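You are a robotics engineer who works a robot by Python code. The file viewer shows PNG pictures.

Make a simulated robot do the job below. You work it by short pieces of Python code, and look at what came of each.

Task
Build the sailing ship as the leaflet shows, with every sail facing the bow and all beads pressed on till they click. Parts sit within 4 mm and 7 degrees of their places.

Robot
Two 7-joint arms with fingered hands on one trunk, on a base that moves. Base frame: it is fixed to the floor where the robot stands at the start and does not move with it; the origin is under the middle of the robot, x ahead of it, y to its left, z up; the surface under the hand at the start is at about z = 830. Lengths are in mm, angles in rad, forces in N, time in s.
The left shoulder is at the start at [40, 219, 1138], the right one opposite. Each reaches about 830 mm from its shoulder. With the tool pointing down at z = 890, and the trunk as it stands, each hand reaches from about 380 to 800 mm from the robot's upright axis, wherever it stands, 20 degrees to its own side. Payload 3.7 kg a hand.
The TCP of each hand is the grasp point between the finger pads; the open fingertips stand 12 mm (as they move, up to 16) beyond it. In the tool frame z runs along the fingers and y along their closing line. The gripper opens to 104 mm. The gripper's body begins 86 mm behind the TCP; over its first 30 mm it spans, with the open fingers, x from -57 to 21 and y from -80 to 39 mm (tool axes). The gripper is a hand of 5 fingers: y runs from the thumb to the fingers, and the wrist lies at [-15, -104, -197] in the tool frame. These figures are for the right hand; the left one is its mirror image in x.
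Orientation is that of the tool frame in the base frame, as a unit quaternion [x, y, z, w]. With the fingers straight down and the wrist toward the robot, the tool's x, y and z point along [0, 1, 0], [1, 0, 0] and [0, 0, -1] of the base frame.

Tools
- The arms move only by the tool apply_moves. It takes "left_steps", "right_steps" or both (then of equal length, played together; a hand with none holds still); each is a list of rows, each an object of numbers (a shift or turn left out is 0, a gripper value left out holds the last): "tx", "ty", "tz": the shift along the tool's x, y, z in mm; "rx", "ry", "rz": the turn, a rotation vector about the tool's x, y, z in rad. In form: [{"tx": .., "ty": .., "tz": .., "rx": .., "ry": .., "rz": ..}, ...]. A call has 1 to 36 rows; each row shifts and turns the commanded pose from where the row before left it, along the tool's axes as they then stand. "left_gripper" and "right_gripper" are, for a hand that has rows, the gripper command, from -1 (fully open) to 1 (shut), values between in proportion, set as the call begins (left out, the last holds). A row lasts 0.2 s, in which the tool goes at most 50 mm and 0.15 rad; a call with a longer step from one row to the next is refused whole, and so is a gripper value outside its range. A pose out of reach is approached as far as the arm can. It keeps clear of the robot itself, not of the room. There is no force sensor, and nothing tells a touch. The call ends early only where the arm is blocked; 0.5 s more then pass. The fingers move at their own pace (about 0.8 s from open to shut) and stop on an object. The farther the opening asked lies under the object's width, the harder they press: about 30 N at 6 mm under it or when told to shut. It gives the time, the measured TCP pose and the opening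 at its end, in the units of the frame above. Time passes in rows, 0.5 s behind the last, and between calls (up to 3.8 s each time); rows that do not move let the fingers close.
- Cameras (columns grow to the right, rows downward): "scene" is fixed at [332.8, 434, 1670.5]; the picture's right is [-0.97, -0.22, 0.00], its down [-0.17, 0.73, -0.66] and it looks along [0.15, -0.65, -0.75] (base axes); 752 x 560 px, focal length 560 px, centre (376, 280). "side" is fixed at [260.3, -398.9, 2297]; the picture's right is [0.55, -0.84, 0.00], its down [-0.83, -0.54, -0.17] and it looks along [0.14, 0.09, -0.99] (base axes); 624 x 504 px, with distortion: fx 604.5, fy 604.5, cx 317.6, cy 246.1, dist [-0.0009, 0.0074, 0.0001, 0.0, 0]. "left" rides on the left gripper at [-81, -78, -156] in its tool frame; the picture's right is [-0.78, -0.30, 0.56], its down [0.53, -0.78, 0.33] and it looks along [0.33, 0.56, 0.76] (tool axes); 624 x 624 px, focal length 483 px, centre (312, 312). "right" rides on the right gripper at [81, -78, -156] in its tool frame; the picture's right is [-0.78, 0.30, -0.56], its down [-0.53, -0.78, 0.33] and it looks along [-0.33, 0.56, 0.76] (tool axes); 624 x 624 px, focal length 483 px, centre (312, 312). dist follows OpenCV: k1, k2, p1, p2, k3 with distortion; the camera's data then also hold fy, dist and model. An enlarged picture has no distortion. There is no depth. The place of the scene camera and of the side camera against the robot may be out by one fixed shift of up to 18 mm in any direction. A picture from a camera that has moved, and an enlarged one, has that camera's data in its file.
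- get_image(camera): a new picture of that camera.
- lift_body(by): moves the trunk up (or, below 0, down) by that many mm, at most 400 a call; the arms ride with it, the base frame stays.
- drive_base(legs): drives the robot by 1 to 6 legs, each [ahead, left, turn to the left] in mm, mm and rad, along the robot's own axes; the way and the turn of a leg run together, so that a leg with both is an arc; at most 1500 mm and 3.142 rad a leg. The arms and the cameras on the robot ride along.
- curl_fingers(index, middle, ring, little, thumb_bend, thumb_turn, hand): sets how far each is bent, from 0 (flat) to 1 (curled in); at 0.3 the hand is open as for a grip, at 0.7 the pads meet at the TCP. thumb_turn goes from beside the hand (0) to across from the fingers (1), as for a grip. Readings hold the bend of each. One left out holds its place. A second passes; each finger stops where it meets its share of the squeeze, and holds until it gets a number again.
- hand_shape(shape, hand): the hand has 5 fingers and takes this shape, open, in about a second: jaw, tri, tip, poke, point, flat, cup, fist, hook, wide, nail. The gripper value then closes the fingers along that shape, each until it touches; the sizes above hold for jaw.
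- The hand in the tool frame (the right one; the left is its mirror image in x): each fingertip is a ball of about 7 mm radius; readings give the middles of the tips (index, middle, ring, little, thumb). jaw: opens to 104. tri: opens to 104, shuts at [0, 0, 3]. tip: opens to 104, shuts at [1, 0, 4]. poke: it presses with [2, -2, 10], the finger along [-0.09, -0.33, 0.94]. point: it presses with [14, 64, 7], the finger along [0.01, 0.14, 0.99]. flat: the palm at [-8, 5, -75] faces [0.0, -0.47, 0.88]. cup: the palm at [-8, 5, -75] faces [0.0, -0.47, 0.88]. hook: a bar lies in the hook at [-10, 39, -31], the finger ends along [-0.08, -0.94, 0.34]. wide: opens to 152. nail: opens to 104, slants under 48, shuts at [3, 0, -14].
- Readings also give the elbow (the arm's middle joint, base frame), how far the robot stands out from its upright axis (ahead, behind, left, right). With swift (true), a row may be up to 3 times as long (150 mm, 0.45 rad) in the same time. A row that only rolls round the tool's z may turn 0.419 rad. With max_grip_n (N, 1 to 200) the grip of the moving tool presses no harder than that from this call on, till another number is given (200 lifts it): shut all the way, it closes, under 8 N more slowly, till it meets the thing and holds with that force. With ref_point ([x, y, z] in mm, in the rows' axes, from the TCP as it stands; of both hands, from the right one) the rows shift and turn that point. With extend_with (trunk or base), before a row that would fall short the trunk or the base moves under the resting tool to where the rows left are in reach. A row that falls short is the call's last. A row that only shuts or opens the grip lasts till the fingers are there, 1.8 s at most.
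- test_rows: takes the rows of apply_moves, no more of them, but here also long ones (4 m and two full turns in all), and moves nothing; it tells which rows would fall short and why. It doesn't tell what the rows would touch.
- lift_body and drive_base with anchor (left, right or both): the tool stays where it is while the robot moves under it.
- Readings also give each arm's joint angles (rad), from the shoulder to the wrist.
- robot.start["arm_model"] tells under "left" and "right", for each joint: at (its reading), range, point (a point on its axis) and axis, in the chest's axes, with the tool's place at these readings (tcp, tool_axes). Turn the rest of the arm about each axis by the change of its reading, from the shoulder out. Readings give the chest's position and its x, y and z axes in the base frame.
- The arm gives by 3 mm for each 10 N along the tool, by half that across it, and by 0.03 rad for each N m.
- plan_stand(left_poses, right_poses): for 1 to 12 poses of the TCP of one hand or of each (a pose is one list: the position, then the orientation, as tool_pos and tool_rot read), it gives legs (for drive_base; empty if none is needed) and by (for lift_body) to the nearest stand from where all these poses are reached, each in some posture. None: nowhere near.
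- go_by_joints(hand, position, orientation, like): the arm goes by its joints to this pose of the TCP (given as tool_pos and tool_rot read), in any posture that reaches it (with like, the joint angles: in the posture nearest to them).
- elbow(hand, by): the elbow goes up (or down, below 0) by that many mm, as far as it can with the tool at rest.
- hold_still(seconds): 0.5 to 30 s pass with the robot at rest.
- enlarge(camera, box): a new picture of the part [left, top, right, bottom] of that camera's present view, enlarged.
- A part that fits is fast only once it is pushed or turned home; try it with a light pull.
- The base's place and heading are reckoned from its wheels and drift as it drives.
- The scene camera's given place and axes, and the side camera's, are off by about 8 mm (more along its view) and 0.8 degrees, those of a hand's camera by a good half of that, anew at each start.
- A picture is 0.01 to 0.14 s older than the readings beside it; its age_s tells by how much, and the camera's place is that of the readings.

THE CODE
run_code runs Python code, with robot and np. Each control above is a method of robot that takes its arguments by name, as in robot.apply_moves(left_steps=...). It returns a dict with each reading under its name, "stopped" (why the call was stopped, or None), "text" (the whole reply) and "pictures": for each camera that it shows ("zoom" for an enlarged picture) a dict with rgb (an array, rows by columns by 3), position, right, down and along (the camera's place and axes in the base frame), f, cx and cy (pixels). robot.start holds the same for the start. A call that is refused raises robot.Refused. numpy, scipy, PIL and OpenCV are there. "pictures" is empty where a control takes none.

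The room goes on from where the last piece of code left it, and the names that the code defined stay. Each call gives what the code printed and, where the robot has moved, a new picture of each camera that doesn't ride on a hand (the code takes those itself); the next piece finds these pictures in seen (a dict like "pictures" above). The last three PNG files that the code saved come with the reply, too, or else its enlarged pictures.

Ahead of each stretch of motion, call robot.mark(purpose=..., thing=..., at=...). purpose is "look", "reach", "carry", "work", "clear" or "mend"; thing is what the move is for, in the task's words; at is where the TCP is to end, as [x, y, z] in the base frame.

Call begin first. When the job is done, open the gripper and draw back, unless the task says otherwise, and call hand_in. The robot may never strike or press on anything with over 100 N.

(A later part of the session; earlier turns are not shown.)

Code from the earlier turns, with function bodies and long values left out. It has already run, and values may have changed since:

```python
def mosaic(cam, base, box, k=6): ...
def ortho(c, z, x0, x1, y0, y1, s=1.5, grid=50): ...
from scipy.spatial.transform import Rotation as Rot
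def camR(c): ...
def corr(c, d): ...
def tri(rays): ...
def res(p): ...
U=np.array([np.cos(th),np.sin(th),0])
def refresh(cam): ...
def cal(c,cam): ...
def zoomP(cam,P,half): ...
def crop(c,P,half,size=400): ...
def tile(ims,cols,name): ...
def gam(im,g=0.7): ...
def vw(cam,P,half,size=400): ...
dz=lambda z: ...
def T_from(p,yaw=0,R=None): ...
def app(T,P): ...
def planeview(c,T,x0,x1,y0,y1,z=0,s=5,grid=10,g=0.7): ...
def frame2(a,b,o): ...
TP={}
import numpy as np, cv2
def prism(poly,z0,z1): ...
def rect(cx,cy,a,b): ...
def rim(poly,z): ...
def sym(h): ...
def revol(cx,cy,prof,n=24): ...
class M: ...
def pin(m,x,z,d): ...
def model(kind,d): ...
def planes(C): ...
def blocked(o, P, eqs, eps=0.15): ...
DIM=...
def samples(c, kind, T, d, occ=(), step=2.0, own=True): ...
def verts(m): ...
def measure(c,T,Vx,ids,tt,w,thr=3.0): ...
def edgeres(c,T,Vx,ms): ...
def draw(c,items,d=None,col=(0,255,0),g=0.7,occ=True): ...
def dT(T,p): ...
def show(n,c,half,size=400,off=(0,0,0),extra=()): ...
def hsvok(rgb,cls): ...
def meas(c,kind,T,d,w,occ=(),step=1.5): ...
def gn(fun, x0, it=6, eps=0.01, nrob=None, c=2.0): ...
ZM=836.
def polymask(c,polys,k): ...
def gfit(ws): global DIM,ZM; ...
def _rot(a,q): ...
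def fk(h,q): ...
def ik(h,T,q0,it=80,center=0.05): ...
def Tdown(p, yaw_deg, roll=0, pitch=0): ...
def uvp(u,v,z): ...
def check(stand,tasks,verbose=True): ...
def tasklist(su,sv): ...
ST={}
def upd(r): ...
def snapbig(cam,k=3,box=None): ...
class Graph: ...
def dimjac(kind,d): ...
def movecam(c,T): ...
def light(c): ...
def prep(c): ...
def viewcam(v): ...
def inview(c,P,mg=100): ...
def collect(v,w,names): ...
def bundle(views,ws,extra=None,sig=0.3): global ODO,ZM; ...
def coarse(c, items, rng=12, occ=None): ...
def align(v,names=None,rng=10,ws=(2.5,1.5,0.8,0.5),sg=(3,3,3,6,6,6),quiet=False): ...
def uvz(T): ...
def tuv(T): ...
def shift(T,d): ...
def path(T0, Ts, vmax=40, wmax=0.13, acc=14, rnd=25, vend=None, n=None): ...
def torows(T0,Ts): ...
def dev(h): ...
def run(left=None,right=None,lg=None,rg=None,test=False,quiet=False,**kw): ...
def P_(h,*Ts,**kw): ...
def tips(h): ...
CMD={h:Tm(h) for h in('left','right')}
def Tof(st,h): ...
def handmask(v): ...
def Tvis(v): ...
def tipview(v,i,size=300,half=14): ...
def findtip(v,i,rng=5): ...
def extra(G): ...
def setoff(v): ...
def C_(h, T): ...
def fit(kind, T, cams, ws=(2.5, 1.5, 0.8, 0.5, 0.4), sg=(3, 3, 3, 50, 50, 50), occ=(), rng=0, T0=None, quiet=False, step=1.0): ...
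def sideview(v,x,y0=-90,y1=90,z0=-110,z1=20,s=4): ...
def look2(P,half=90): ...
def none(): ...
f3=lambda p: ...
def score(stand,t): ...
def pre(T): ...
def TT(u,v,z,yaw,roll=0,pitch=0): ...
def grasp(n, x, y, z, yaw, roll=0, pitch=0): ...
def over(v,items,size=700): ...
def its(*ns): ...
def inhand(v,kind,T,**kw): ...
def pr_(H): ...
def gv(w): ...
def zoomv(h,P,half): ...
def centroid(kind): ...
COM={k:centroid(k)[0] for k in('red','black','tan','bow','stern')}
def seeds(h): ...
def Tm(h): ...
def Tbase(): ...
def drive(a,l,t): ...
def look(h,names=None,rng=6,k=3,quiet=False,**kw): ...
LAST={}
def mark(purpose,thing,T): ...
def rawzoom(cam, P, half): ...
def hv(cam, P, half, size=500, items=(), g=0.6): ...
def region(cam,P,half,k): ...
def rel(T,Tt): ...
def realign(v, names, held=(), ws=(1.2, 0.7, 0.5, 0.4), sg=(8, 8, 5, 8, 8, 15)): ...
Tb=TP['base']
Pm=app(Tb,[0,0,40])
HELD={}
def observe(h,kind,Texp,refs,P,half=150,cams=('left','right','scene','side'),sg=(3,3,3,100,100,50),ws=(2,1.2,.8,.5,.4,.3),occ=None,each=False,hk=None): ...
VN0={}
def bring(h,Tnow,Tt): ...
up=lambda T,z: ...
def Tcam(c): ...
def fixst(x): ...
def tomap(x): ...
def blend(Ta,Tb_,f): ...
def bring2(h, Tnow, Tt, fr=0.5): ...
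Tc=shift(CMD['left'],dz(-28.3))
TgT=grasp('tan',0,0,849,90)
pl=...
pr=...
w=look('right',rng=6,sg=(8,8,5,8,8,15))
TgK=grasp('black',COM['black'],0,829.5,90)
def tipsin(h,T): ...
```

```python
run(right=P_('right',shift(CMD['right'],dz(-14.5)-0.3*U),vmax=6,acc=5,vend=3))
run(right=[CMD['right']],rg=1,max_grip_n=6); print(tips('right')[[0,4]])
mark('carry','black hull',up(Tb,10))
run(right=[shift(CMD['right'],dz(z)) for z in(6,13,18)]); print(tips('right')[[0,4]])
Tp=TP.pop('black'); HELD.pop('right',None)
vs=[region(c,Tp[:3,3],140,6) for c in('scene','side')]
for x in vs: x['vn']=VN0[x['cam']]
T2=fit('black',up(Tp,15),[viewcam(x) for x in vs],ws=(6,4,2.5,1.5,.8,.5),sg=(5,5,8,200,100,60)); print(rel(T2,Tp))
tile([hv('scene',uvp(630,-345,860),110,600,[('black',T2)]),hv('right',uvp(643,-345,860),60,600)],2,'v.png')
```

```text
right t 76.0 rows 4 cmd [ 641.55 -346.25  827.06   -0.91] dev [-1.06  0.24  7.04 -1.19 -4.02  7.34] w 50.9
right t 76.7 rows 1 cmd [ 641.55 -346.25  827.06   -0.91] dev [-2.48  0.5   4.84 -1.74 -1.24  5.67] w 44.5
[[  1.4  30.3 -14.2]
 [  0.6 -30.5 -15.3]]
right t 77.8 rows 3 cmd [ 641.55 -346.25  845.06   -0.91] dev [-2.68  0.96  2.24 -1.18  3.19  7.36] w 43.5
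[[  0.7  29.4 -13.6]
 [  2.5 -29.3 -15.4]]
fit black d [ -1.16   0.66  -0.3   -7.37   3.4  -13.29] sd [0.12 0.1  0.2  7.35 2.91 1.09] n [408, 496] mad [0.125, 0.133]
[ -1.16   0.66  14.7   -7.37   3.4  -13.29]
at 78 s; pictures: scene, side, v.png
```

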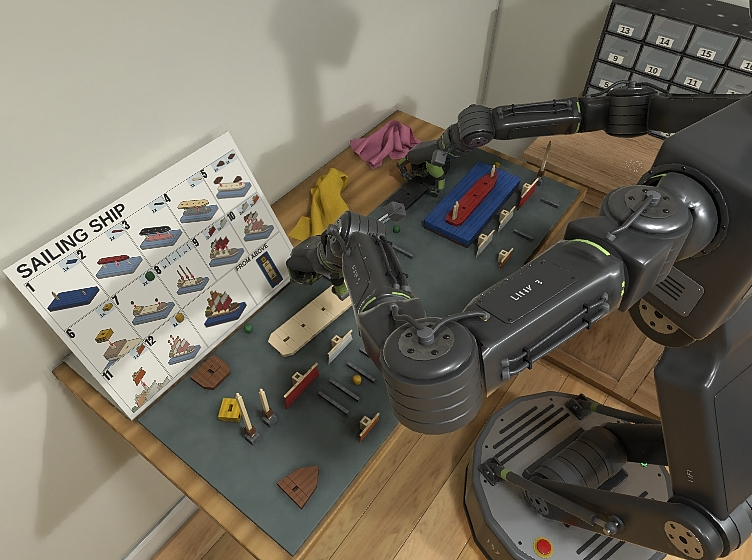

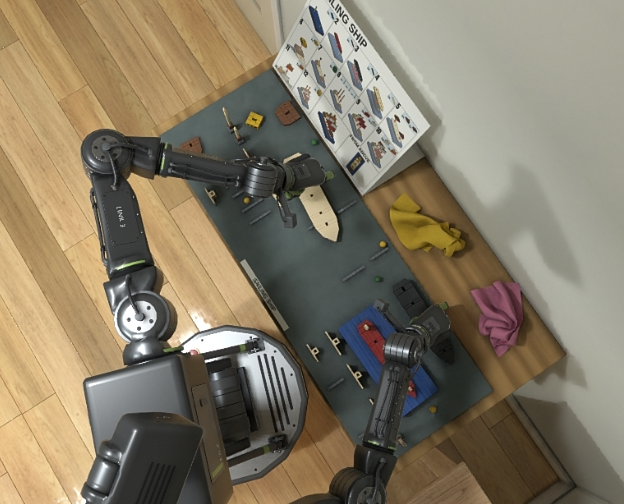

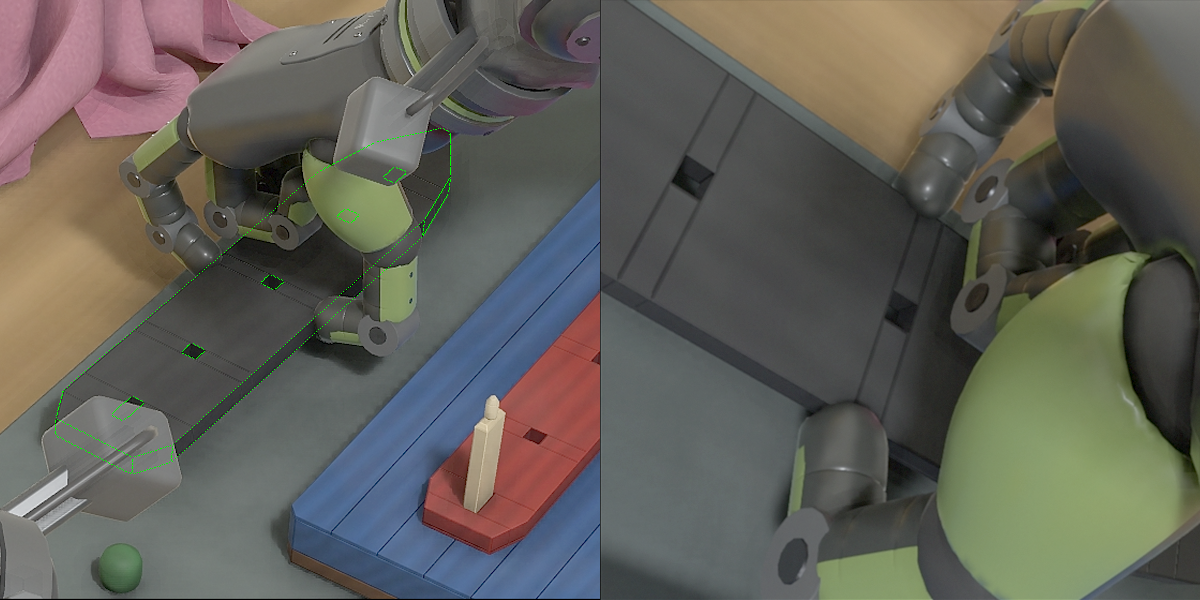

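```python
Tt=up(Tb,59); Tc=bring('right',T2,Tt)
run(right=P_('right',shift(CMD['right'],dz(80)),shift(Tc,dz(14)),Tc,vmax=28,acc=9,vend=4,rnd=16))
refs=['base','red','sW1','sW2','sO2','yR','sRR','gM']
T2,vs=observe('right','black',Tt,refs,Pm,occ=['base'],cams=('scene','side','right'),ws=(4,3,2,1.2,.8,.5,.4),each=True); print(rel(T2,Tb),tuv(Tvis(vs[-1]))-tuv(CMD['right']))
tile([hv('scene',app(T2,[-60,0,0]),50,600,[('black',T2),('base',Tb)]),over(vs[-1],[('black',T2),('base',Tb)],600)],2,'v.png')
```

```text
right t 80.7 rows 13 cmd [ 517.76 -371.37  913.17    2.02] dev [-1.49  0.58  1.73 -5.91  5.32  2.22] w 43.5
  scene vn [-0.19 -0.12 -0.13 -0.2   0.09 -0.09] n 1156 mad 0.085
  side vn [-0.12 -0.05 -0.53 -0.01  0.12 -0.02] n 502 mad 0.081
  right vn [ 0.27 -1.92  1.17  1.43  1.29 -1.94] n 360 mad 0.066
fit black d [  0.52   0.43   0.68  -3.68 -13.22  10.16] sd [0.05 0.06 0.15 3.89 1.68 0.56] n [483, 519, 349] mad [0.168, 0.226, 0.025]
   only scene [-0.37  0.07  0.41  8.3  -0.3  -0.63]
   only side [  0.21   0.31  -0.18  62.5  -39.6   -0.02]
   only right [-0.03  0.04 -0.15  2.44  0.1  -0.55]
in hand [-2.74  1.48 -5.53] axes x [-1.    0.   -0.01] z [ 0.01  0.01 -1.  ]
[  0.52   0.43  59.68  -3.68 -13.22  10.16] [1.15 1.08 2.1  0.28]
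at 81 s; pictures: scene, side, v.png
```

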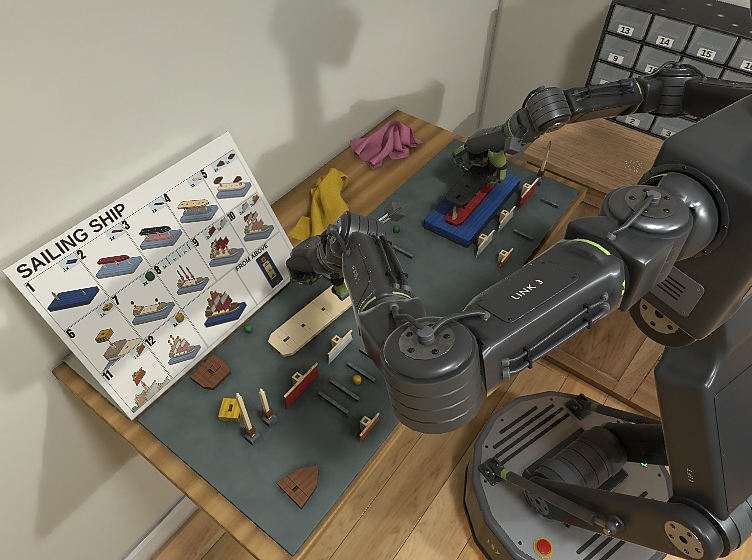

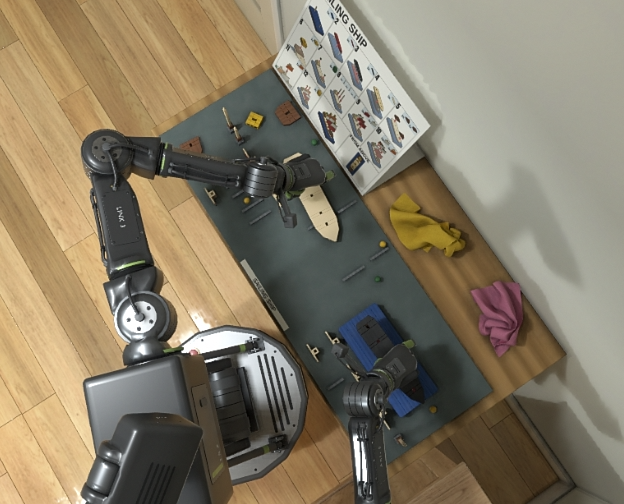

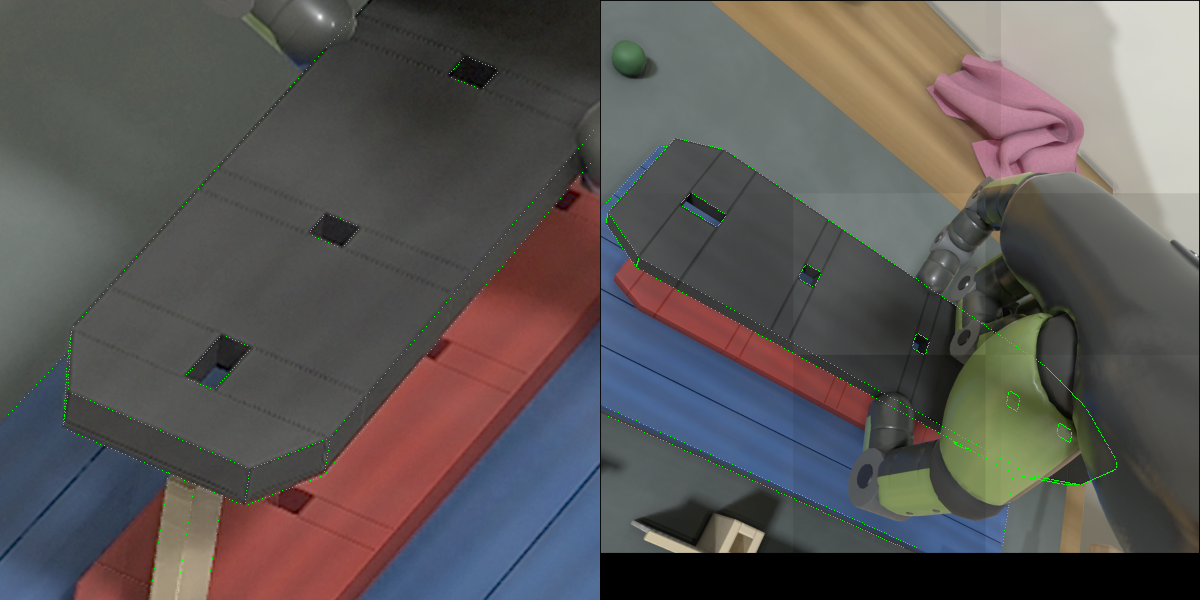

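```python
Tc=bring2('right',T2,up(Tb,51.5),0.8)
run(right=[shift(Tc,dz(6)),shift(Tc,dz(2.5)),Tc])
T2,vs=observe('right','black',up(Tb,51.5),refs,Pm,occ=['base'],cams=('scene','side','right')); print(rel(T2,Tb),tuv(Tvis(vs[-1]))-tuv(CMD['right']))
def ends(T): D=np.linalg.inv(TP['base'])@T; return app(D,[[-90,0,0],[82,0,0]])-np.array([[-90,0,0],[82,0,0]])
e=ends(T2); print(e)
if np.abs(e[:,:2]).max()<1.0:
    run(right=P_('right',bring2('right',T2,up(Tb,28),0.5),vmax=4.5,acc=3,vend=4))
    T2,vs=observe('right','black',up(Tb,28),refs,Pm,occ=['base'],cams=('scene','right')); print(rel(T2,Tb),ends(T2))
tile([hv('scene',app(T2,[0,0,0]),110,600,[('black',T2),('base',Tb)])],1,'v.png')
```

```text
right t 81.6 rows 3 cmd [ 517.34 -370.76  904.99    1.55] dev [-0.7   0.13  1.71 -1.93  1.11  3.2 ] w 43.5
  scene vn [-0.15 -0.09 -0.12 -0.15  0.06 -0.06] n 1102 mad 0.082
  side vn [-0.14 -0.03 -0.55  0.01  0.14  0.02] n 514 mad 0.077
  right vn [ 1.39 -1.97  0.68  0.38  0.49 -1.64] n 334 mad 0.059
fit black d [ 0.05 -0.08  0.16 -3.95  0.81  0.61] sd [0.05 0.06 0.16 3.92 1.76 0.58] n [481, 512, 346] mad [0.201, 0.247, 0.025]
in hand [-2.78  1.39 -5.69] axes x [-1.    0.   -0.01] z [ 0.01  0.01 -1.  ]
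[-0.42  0.02 51.98 -3.8   2.15  2.33] [1.25 1.54 2.44 0.26]
[[-0.42 -0.19 52.17]
 [-0.42  0.21 51.8 ]]
right t 83.4 rows 7 cmd [ 517.34 -371.19  881.01    1.48] dev [-1.11  1.25  2.19  1.86  3.66  2.73] w 43.5
  scene vn [ 0.1  -0.1  -0.48 -0.11 -0.23  0.2 ] n 1101 mad 0.088
  right vn [ 0.55 -1.06  0.13  1.33 -2.68 -2.99] n 369 mad 0.05
fit black d [-0.49  0.17 -0.41  7.5  25.48 -1.19] sd [0.05 0.06 0.14 3.79 1.53 0.62] n [475, 334] mad [0.117, 0.022]
in hand [-2.3   1.56 -5.28] axes x [-1.   -0.    0.02] z [-0.02  0.01 -1.  ]
[-0.03 -0.02 27.33  4.77 30.98  0.91] [[ 0.01 -0.11 30.12]
 [-0.07  0.06 24.79]]
at 83 s; pictures: scene, side, v.png
```

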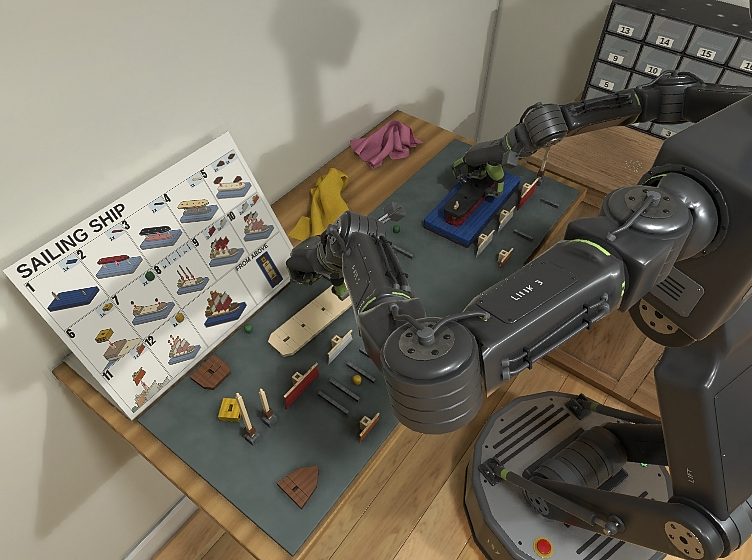

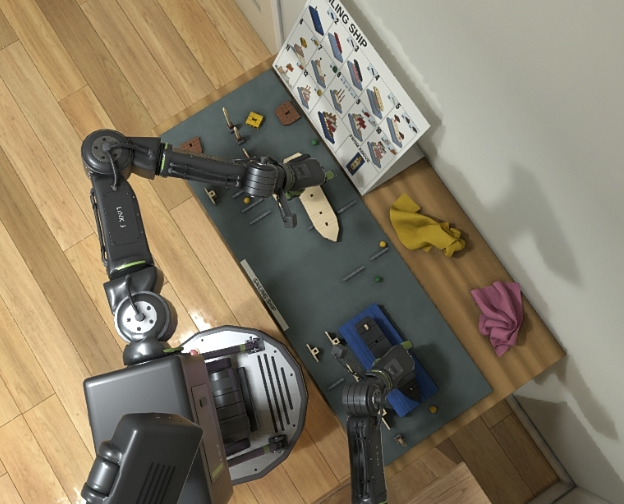

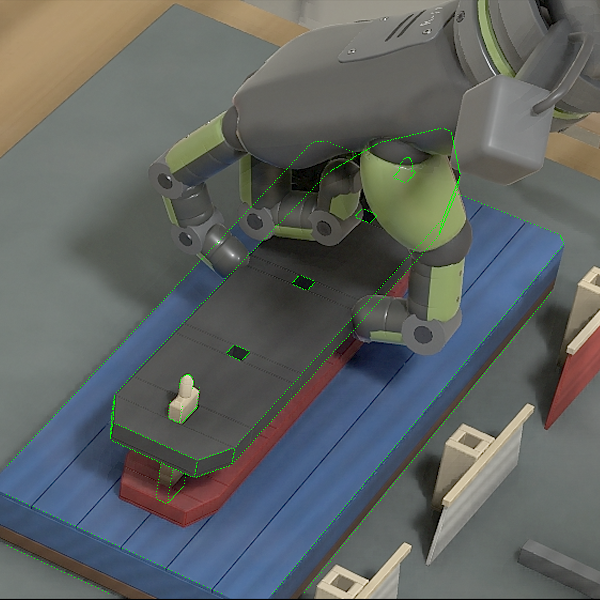

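```python
Tc=shift(CMD['right'],dz(-19.3))
run(right=P_('right',Tc,vmax=7,acc=4,vend=3))
PARK=TT(485,-665,1010,75,0,-18)
mark('clear','black hull',PARK)
run(right=[Tc],rg=gv(55))
TP['black']=up(Tb,8)
v=look('left',names=['tan','gL','sWL','sRL','yM','stern'],rng=8,sg=(8,8,5,8,8,15))
TgT=grasp('tan',COM['tan'],0,837,90)
pr=P_('right',shift(Tc,dz(75)),C_('right',TT(520,-480,1010,25)),C_('right',PARK),wmax=0.145)
pl=P_('left',C_('left',shift(TgT,dz(20))),vmax=14,acc=6,vend=4)
run(pl,pr,lg=gv(62)); print(tips('left')[[0,4]])
_,vs=observe('left',None,None,['tan','gL','yM'],TP['tan'][:3,3],170,cams=('left',)); print(tipsin('left',TP['tan'])[[0,4]],app(Tvis(vs[0]),tips('left'))[[0,4],2]-ZM)
w=look('right',rng=6,sg=(8,8,5,8,8,15))
tile([over(vs[0],its('tan'),600),over(w,its('base','red','black'),600)],2,'v.png')
```

```text
right t 84.8 rows 5 cmd [ 517.34 -371.19  861.71    1.48] dev [-0.48  1.31  4.49  2.48  0.9   2.71] w 43.5
right t 86.1 rows 1 cmd [ 517.34 -371.19  861.71    1.48] dev [-0.64 -0.84  3.49  1.41 -0.77 -0.08] w 55.7
left vn [-0.4  -0.73  1.96 -3.86  1.87 -2.05] n 515 mad 0.031 ['tan', 'sWL', 'yM', 'stern']
left vis [584.95  58.62 921.81  -6.69] cmd [587.95  56.55 920.3   -7.16]
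left t 89.5 rows 14 cmd [594.67  57.15 855.49  -7.3 ] dev [-5.25  1.45  2.81 -0.44 10.91  9.54] w 62.2
right t 89.5 rows 14 cmd [ 483.94 -666.1  1007.81   74.75] dev [-0.02  0.56  2.79  5.44 -0.92  2.13] w 55.5
[[  0.1  39.   -2.9]
 [  0.  -39.2  -4.4]]
  left vn [-1.73 -1.15  0.06 -0.45  2.07 -1.45] n 289 mad 0.016
[[  0.45  38.57  18.1 ]
 [  0.79 -39.6   20.64]] [23.71 25.6 ]
right vn [ 2.94  2.04  0.52  2.5  -0.11 -1.93] n 2896 mad 0.114 ['tan', 'cabin', 'base', 'sRL', 'sWL', 'sW1', 'sW2', 'mA', 'kmA', 'mB', 'kmB', 'yM', 'gM', 'gL', 'yL', 'yR', 'sO2', 'sRR', 'kmF', 'mF', 'red', 'black']
right vis [ 485.97 -667.16 1010.93   75.06] cmd [ 483.94 -666.1  1007.81   74.75]
at 90 s; pictures: scene, side, v.png
```

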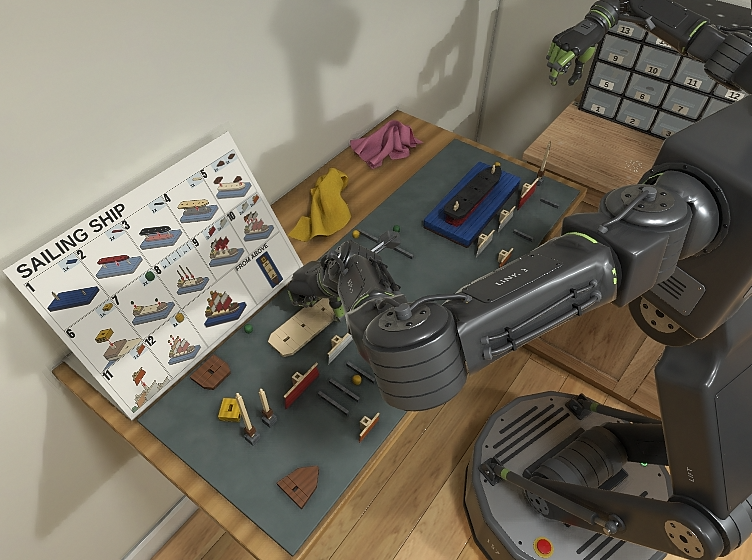

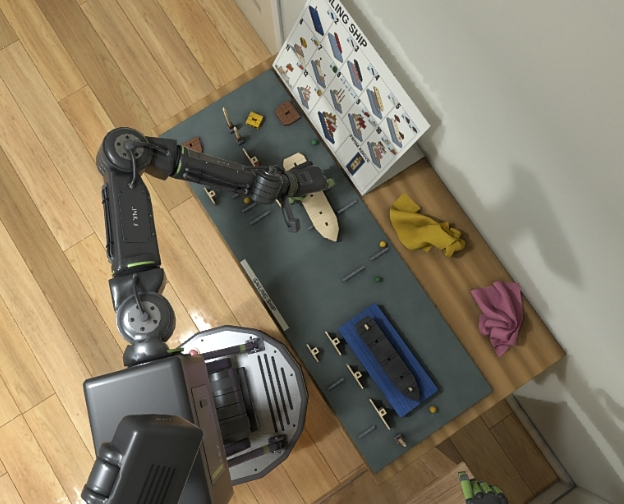

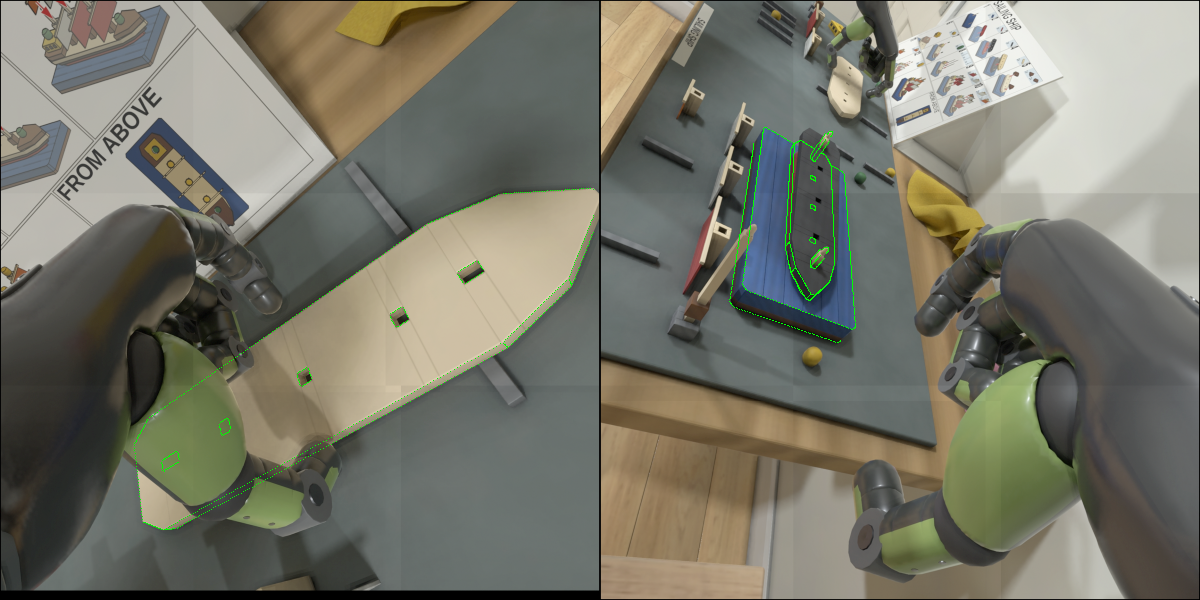

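```python
Tk=TP.pop('black')
_,vs=observe('right',None,None,refs,Pm,150,cams=('scene','side','right'))
best=None
for pit in(40,70,100):
    T0=Tb@T_from([0,0,8+pit*0.11],R=Rot.from_rotvec([0,pit/1000,0]).as_matrix())
    T2=fit('black',T0,[viewcam(x) for x in vs],ws=(5,3,2,1.2,.8,.5),sg=(2,2,8,60,100,20),occ=its('base','red')); print(rel(T2,Tb),ends(T2)[:,2])
T3=fit('red',TP['red'],[viewcam(x) for x in vs],occ=[('black',T2)]+its('base')); print(rel(T3,Tb))
tile([hv('scene',app(Tb,[-70,0,20]),50,600,[('black',T2),('red',T3)]),hv('right',app(Tb,[0,0,20]),90,600,[('black',T2)])],2,'v.png')
```

```text
scene vn [ 0.26 -0.04 -0.8  -0.09 -0.42  0.19] n 1227 mad 0.093
  side vn [-0.29 -0.11 -0.83  0.02  0.21  0.14] n 797 mad 0.074
  right vn [ 3.28  1.73  0.4   1.74 -0.74 -2.19] n 1313 mad 0.097
fit black d [-0.72  0.18  5.77  4.63 46.24 -2.48] sd [0.07 0.05 0.07 3.46 0.75 0.53] n [637, 604, 638] mad [0.14, 0.165, 0.084]
[-0.48  0.18 18.19  4.58 86.24 -2.57] [25.94 11.13]
fit black d [-0.66  0.18  2.45  4.67 16.25 -2.41] sd [0.07 0.05 0.07 3.46 0.75 0.53] n [637, 604, 638] mad [0.14, 0.165, 0.084]
[-0.48  0.18 18.19  4.59 86.25 -2.57] [25.94 11.13]
fit black d [ -0.4    0.18  -0.85   4.71 -13.75  -2.34] sd [0.07 0.05 0.07 3.46 0.75 0.53] n [637, 604, 638] mad [0.14, 0.165, 0.084]
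[-0.49  0.18 18.19  4.59 86.25 -2.57] [25.94 11.13]
fit red d [  0.12   0.14  -0.27 -20.35   1.42   1.33] sd [ 0.17  0.13  0.17 12.35  1.67  1.13] n [207, 0, 165] mad [0.078, None, 0.045]
[  0.12   0.14  -0.27 -20.35   1.42   1.33]
at 90 s; pictures: v.png
```

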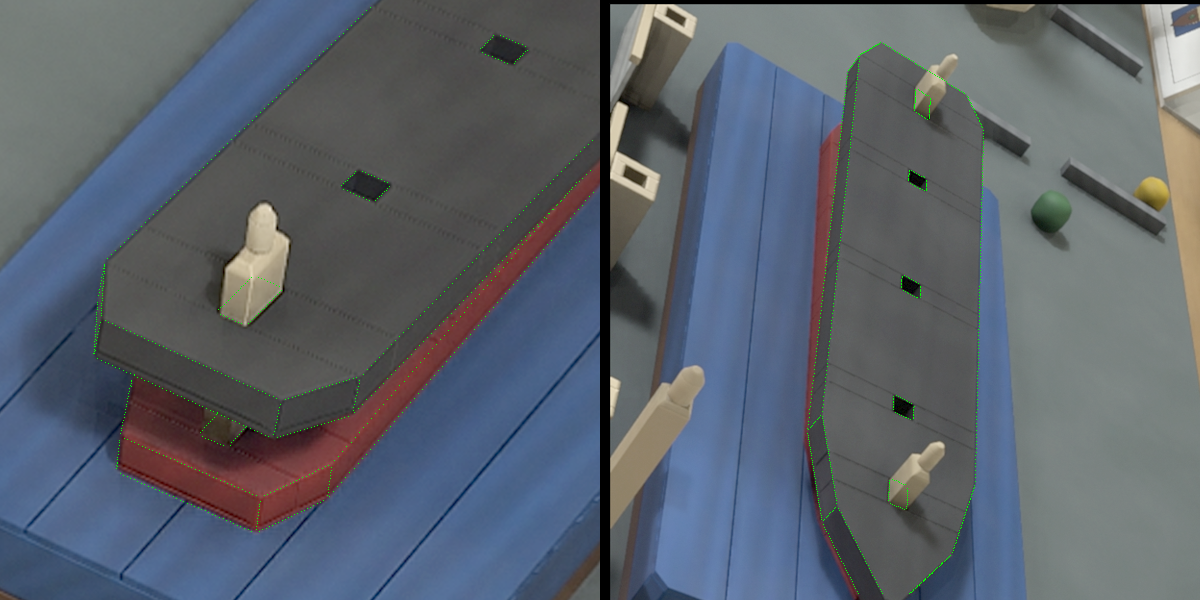

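```python
TP['black']=T2
ztop=app(T2,[-100,0,8])[2]; print(ztop)
Tp=grasp('base',-100,0,ztop-6,90)
mark('mend','black hull',shift(Tp,dz(-10)))
run(right=P_('right',C_('right',TT(510,-450,1005,25)),C_('right',shift(Tp,dz(55))),C_('right',shift(Tp,dz(9))),wmax=0.145,vend=7),rg=gv(17))
_,vs=observe('right',None,None,['base','black','red','gM','yM','sW1'],app(Tb,[-100,0,20]),150,cams=('right',)); print(tipsin('right',Tb)[[0,1,4]])
tile([hv('scene',app(Tb,[-95,0,35]),50,500)],1,'v.png')
```

```text
895.9062222054644
right t 93.3 rows 17 cmd [ 514.92 -271.44  895.46    1.4 ] dev [-2.14  0.21  0.84 -5.16 -4.03  4.25] w 18.5
  right vn [ 2.85 -2.45  1.56 -0.4  -4.    0.23] n 558 mad 0.077
[[-104.57   14.71   49.6 ]
 [ -92.12   -4.56   83.28]
 [-103.56  -18.19   50.73]]
at 93 s; pictures: scene, side, v.png
```

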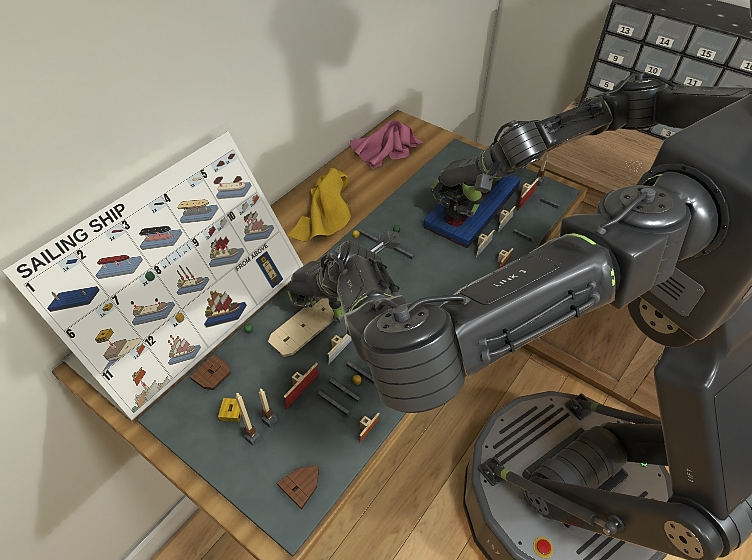

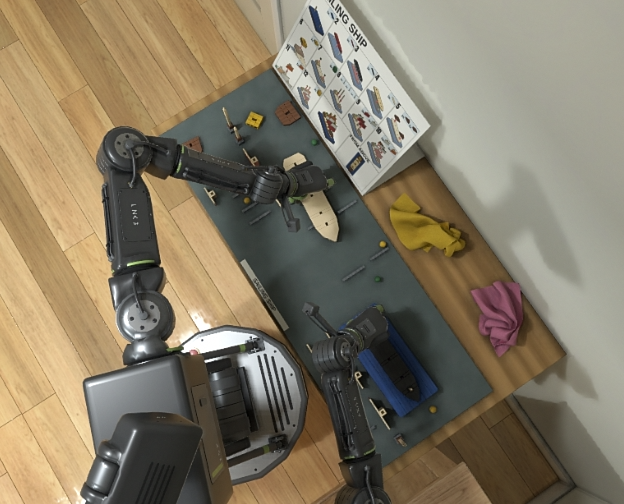

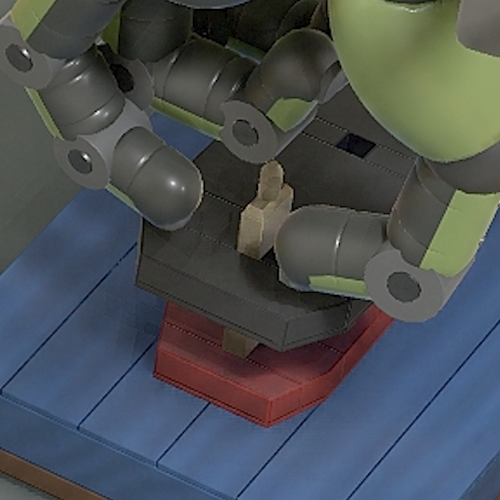

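```python
d=Tb[:3,:3]@np.array([3.5,1.7,0])
run(right=P_('right',shift(CMD['right'],d+dz(-6)),shift(CMD['right'],d+dz(-14.5)),vmax=4,acc=4,vend=3,rnd=2))
vs=[region(c,Pm,140,6) for c in('scene','side')]
for x in vs: x['vn']=VN0[x['cam']]
for T0 in(TP['black'],up(Tb,8)):
    T2=fit('black',T0,[viewcam(x) for x in vs],ws=(5,3,2,1.2,.8,.5),sg=(2,2,8,60,100,20),occ=its('base','red')); print(rel(T2,Tb),ends(T2)[:,2])
tile([hv('scene',app(Tb,[-95,0,25]),50,500)],1,'v.png')
```

```text
right t 94.8 rows 5 cmd [ 516.73 -274.88  880.96    1.4 ] dev [  1.09   1.6    9.04   0.51 -10.02   4.26] w 18.5
fit black d [-0.19 -0.05  0.2  10.76  0.37  0.05] sd [ 0.2   0.11  0.39 12.29  3.3   0.93] n [316, 411] mad [0.191, 0.149]
[-0.65  0.13 18.41 15.35 86.6  -2.98] [26.19 11.31]
fit black d [ 0.85  1.29 -3.81 38.81  9.28 -5.42] sd [ 0.19  0.11  0.35 13.82  3.5   1.21] n [123, 397] mad [0.393, 0.137]
[ 0.85  1.29  4.19 38.81  9.28 -5.42] [5.03 3.42]
at 95 s; pictures: scene, side, v.png
```

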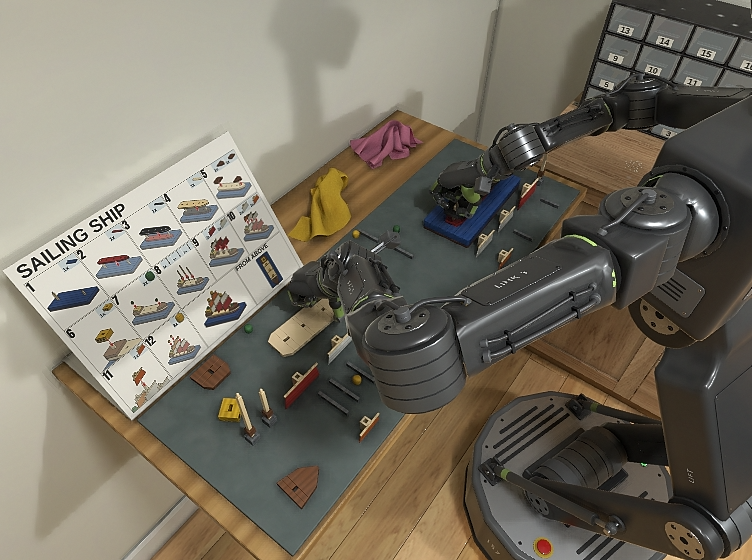

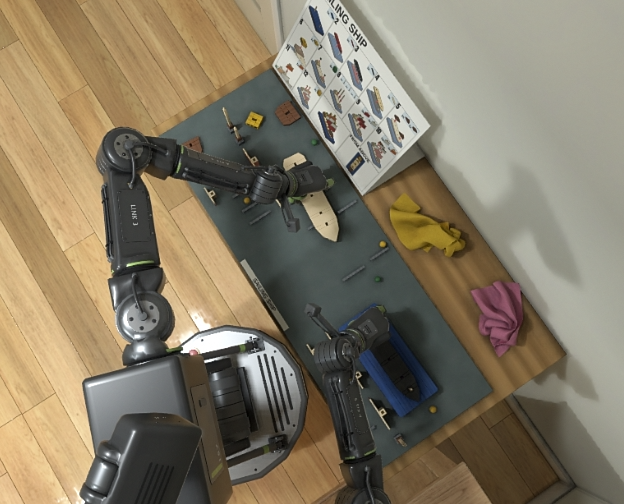

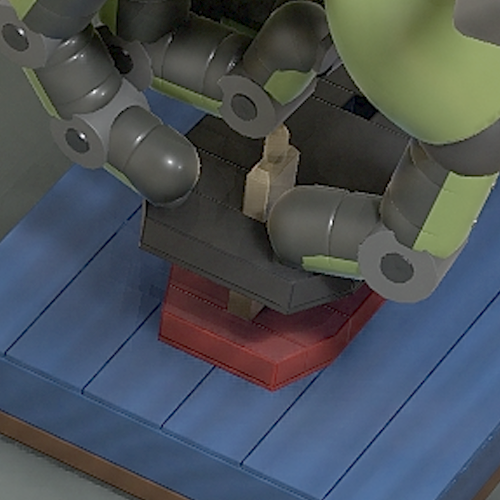

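```python
T2=TP['black']
Tq=grasp('base',25,0,Tb[2,3]-3.5,90)
mark('mend','black hull',Tq)
run(right=P_('right',shift(CMD['right'],dz(38)),C_('right',shift(Tq,dz(58))),C_('right',shift(Tq,dz(24))),vmax=30,acc=10,vend=5,rnd=12),rg=gv(52))
_,vs=observe('right',None,None,['base','black','red','gM','sW2'],app(Tb,[0,0,20]),170,cams=('right',)); e=tipsin('right',Tb); print(e[[0,1,4]])
d=Tb[:3,:3]@np.array([0,-(e[0,1]+e[4,1])/2,8.3-e[[0,4],2].mean()]); print(d)
run(right=P_('right',shift(CMD['right'],d*[1,1,0.3]),shift(CMD['right'],d),vmax=8,acc=6,vend=3,rnd=2))
run(right=[CMD['right']],rg=gv(44))
_,vs=observe('right',None,None,['base','black','red','gM','sW2'],app(Tb,[0,0,20]),170,cams=('right',)); e=tipsin('right',Tb); print(e[[0,1,4]])
tile([hv('scene',app(Tb,[-20,0,20]),80,600,its('black'))],1,'v.png')
```

```text
right t 97.5 rows 11 cmd [ 520.   -397.84  879.62    1.38] dev [-1.31  0.41  1.88 -2.13  1.71  6.31] w 53.1
  right vn [ 1.48 -1.27  0.2   0.83 -0.12 -1.47] n 389 mad 0.042
[[ 24.54  34.51  29.68]
 [ 32.21  -1.64  67.13]
 [ 25.18 -34.98  32.13]]
[  0.21  -0.08 -22.61]
right t 98.9 rows 5 cmd [ 520.23 -397.83  857.02    1.38] dev [ 0.04 -1.21  5.48 -4.29 -1.66  6.31] w 53.1
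right t 100.2 rows 1 cmd [ 520.23 -397.83  857.02    1.38] dev [-2.24 -0.24  5.48 -3.07 -7.19  4.65] w 45.3
  right vn [ 1.37 -1.62  2.33 -0.88 -0.89 -0.79] n 375 mad 0.05
[[ 24.85  30.58  15.15]
 [ 34.86  -3.3   49.6 ]
 [ 24.42 -30.42  15.84]]
at 100 s; pictures: scene, side, v.png
```

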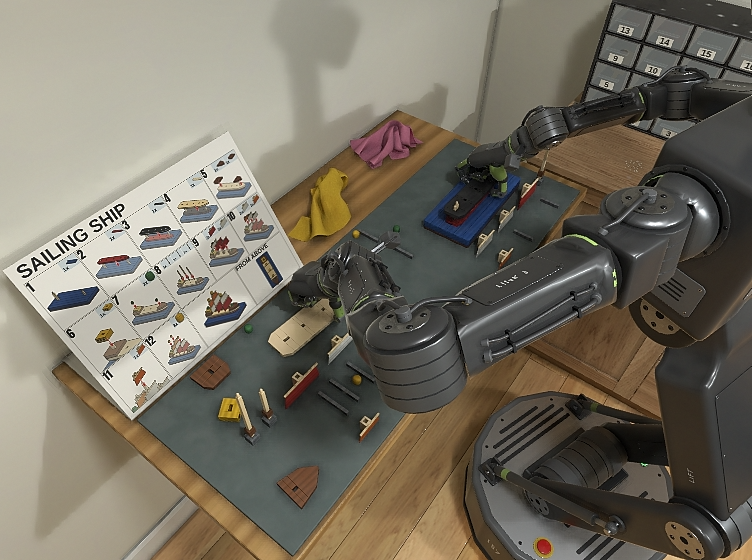

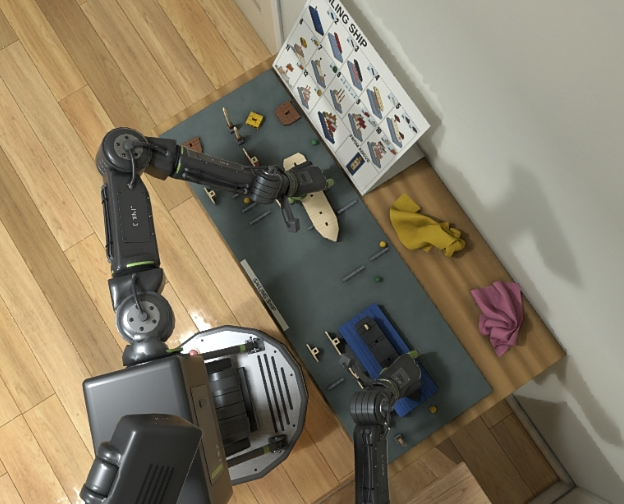

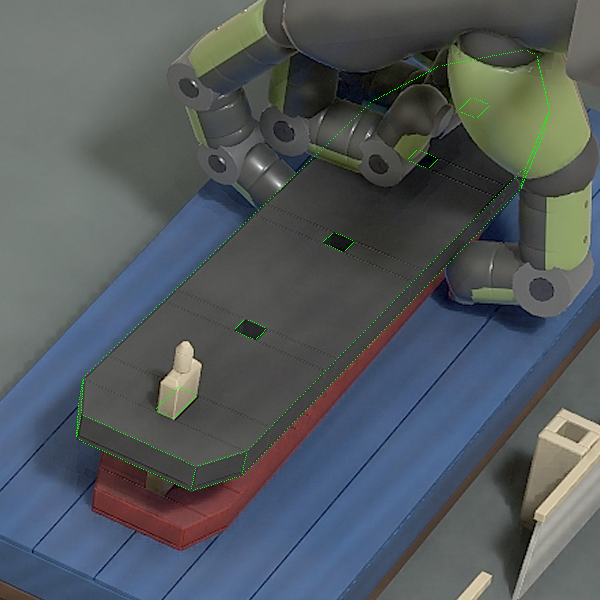

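```python
run(right=[CMD['right']]*2+[shift(CMD['right'],dz(z)) for z in(2,4,6,8)],rg=gv(41),max_grip_n=15)
def hullpose(kind,starts,cams=('scene','side'),occ=('base','red')):
    vs=[region(c,Pm,140,6) for c in cams]
    for x in vs: x['vn']=VN0[x['cam']]
    out=[]
    for T0 in starts:
        T=fit(kind,T0,[viewcam(x) for x in vs],ws=(5,3,2,1.2,.8,.5),sg=(1,1,10,40,100,10),occ=its(*occ),quiet=True); n=len(meas(prep(viewcam(vs[0])),kind,T,DIM,0.4,its(*occ))[0]); out.append((n,T)); print(n,rel(T,Tb),ends(T)[:,2])
    return max(out,key=lambda a:a[0])[1]
def tilted(zs,zb): return Tb@T_from([0,0,zs+(zb-zs)*90/172],R=Rot.from_rotvec([0,(zs-zb)/172,0]).as_matrix())
T2=hullpose('black',[tilted(26,11),tilted(26,20),tilted(12,20)])
tile([hv('scene',app(Tb,[-20,0,20]),90,600,[('black',T2)])],1,'v.png')
```

```text
right t 102.1 rows 6 cmd [ 520.23 -397.83  865.02    1.38] dev [-1.97  0.65  0.38 -2.74  4.47  3.53] w 42.3
321 [-0.94  1.29 18.88 10.01 83.46  3.58] [26.38 12.05]
322 [-0.97  1.27 18.95 10.09 83.18  3.59] [26.43 12.14]
160 [-0.29  1.53 18.84 56.71 14.31  0.08] [20.13 17.67]
at 102 s; pictures: scene, side, v.png
```

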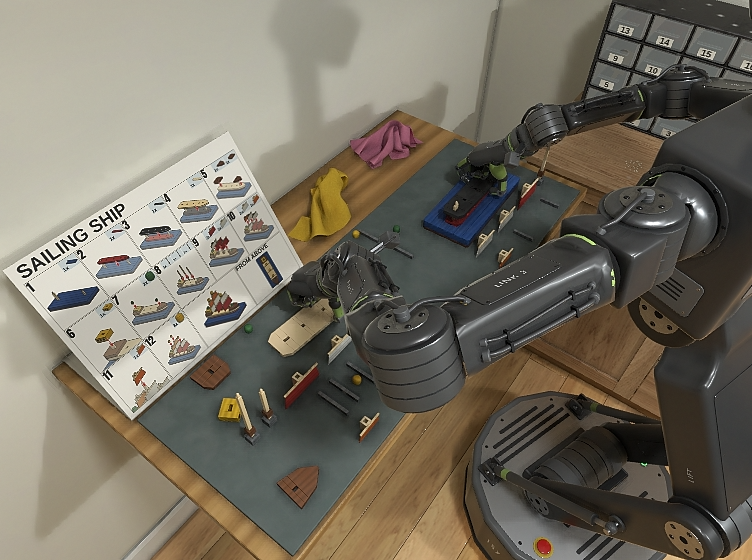

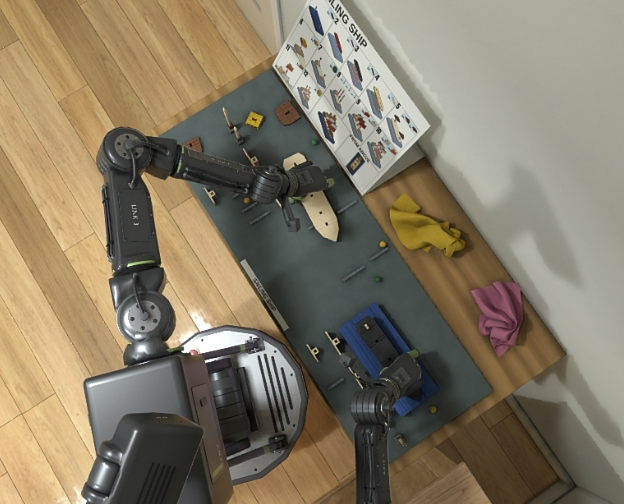

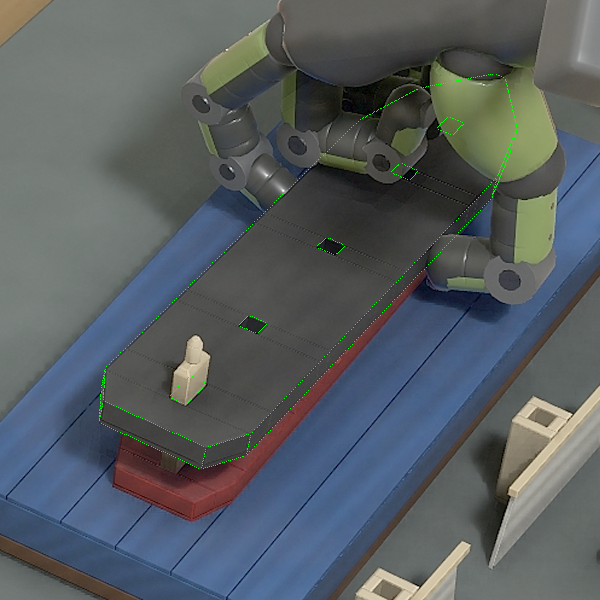

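```python
def fixedviews(P=None,half=150):
    vs=[region(c,Pm if P is None else P,half,6) for c in('scene','side')]
    for x in vs: x['vn']=VN0[x['cam']]
    return vs
vs=fixedviews(); cs=[viewcam(x) for x in vs]
Tb2=fit('base',Tb,cs,sg=(4,4,4,30,30,30),occ=[('black',T2),('red',TP['red'])]); print(rel(Tb2,Tb)); print(rel(T2,Tb2))
vr=region('right',Pm,170,3); align(vr,['gM','sW2','sW1','yM'],rng=3)
Tb3=fit('base',Tb2,[viewcam(vr)],sg=(4,4,4,30,30,30),occ=[('black',T2),('red',TP['red'])]); Tk3=fit('black',T2,[viewcam(vr)],sg=(4,4,4,30,30,30),occ=[('base',Tb2)]); print(rel(Tk3,Tb3),app(np.linalg.inv(Tk3)@Tvis(vr),tips('right'))[[0,4]])
tile([hv('scene',app(Tb,[-90,0,30]),22,600,[('black',T2),('base',Tb2)],g=.45),hv('right',app(Tb,[-90,0,30]),22,600,g=.45)],2,'v.png')
```

```text
fit base d [-0.16  1.24  0.11 -0.72 -1.08  5.41] sd [0.09 0.07 0.2  2.4  1.51 0.75] n [466, 350] mad [0.087, 0.032]
[-0.16  1.24  0.11 -0.72 -1.08  5.41]
[-0.8   0.01 18.84 11.04 84.24 -1.79]
right vn [ 1.73 -0.78  2.64 -1.86  1.15  0.35] n 45 mad 0.032 ['sW2']
fit base d [ 0.8  -0.12 -1.76  1.55  0.1  -4.53] sd [0.06 0.05 0.1  1.51 1.06 0.98] n [190] mad [0.017]
fit black d [ 1.4   0.07 -2.37 -7.32  2.43 -2.91] sd [0.09 0.19 0.32 5.46 4.18 2.7 ] n [230] mad [0.01]
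[-0.41  0.25 18.12  1.86 86.6   0.08] [[ 23.79  27.37   1.47]
 [ 23.54 -30.32   3.87]]
at 102 s; pictures: v.png
```

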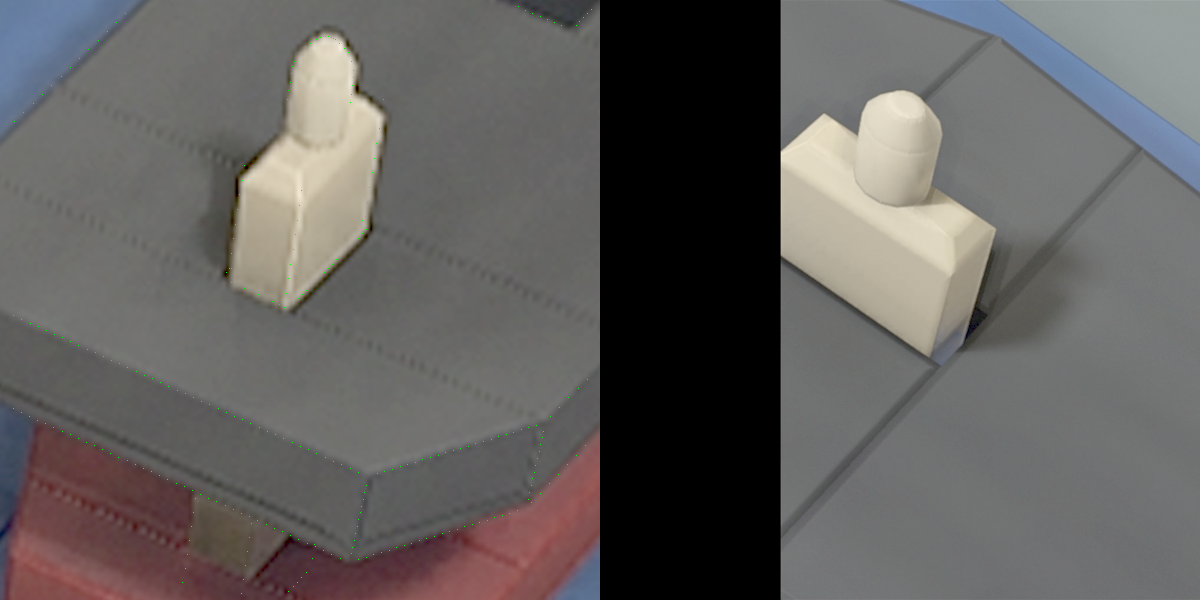

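```python
run(right=[shift(CMD['right'],dz(z)+0.3*z*0*U) for z in(2,4,5)])
vs=fixedviews(); cs=[viewcam(x) for x in vs]
Tb2=fit('base',Tb2,cs,ws=(4,2.5,1.5,.8,.5),sg=(4,4,4,30,30,30),occ=[('black',T2),('red',TP['red'])]); print(rel(Tb2,Tb))
Tb0=Tb; Tb=TP['base']=Tb2; TP['red']=Tb2.copy()
T2=hullpose('black',[tilted(26,11),tilted(26,20),tilted(12,20)])
tile([hv('scene',app(Tb,[-20,0,20]),120,600,[('black',T2),('base',Tb)])],1,'v.png')
```

```text
right t 102.9 rows 3 cmd [ 520.23 -397.83  870.02    1.38] dev [-0.95 -0.44  1.18 -2.74  4.47  3.53] w 42.6
fit base d [  0.     0.29   1.77  -0.33 -14.56   0.75] sd [0.1  0.07 0.24 2.41 1.81 0.79] n [474, 349] mad [0.11, 0.062]
[ -0.16   1.53   1.88  -1.01 -15.64   6.16]
338 [-0.7   0.03 18.81 12.95 83.95 -1.89] [26.36 11.93]
336 [-0.7  -0.01 18.98 12.23 82.44 -1.88] [26.4  12.23]
162 [-0.05  0.31 18.69 50.94 12.57 -4.56] [19.83 17.65]
at 103 s; pictures: scene, side, v.png
```

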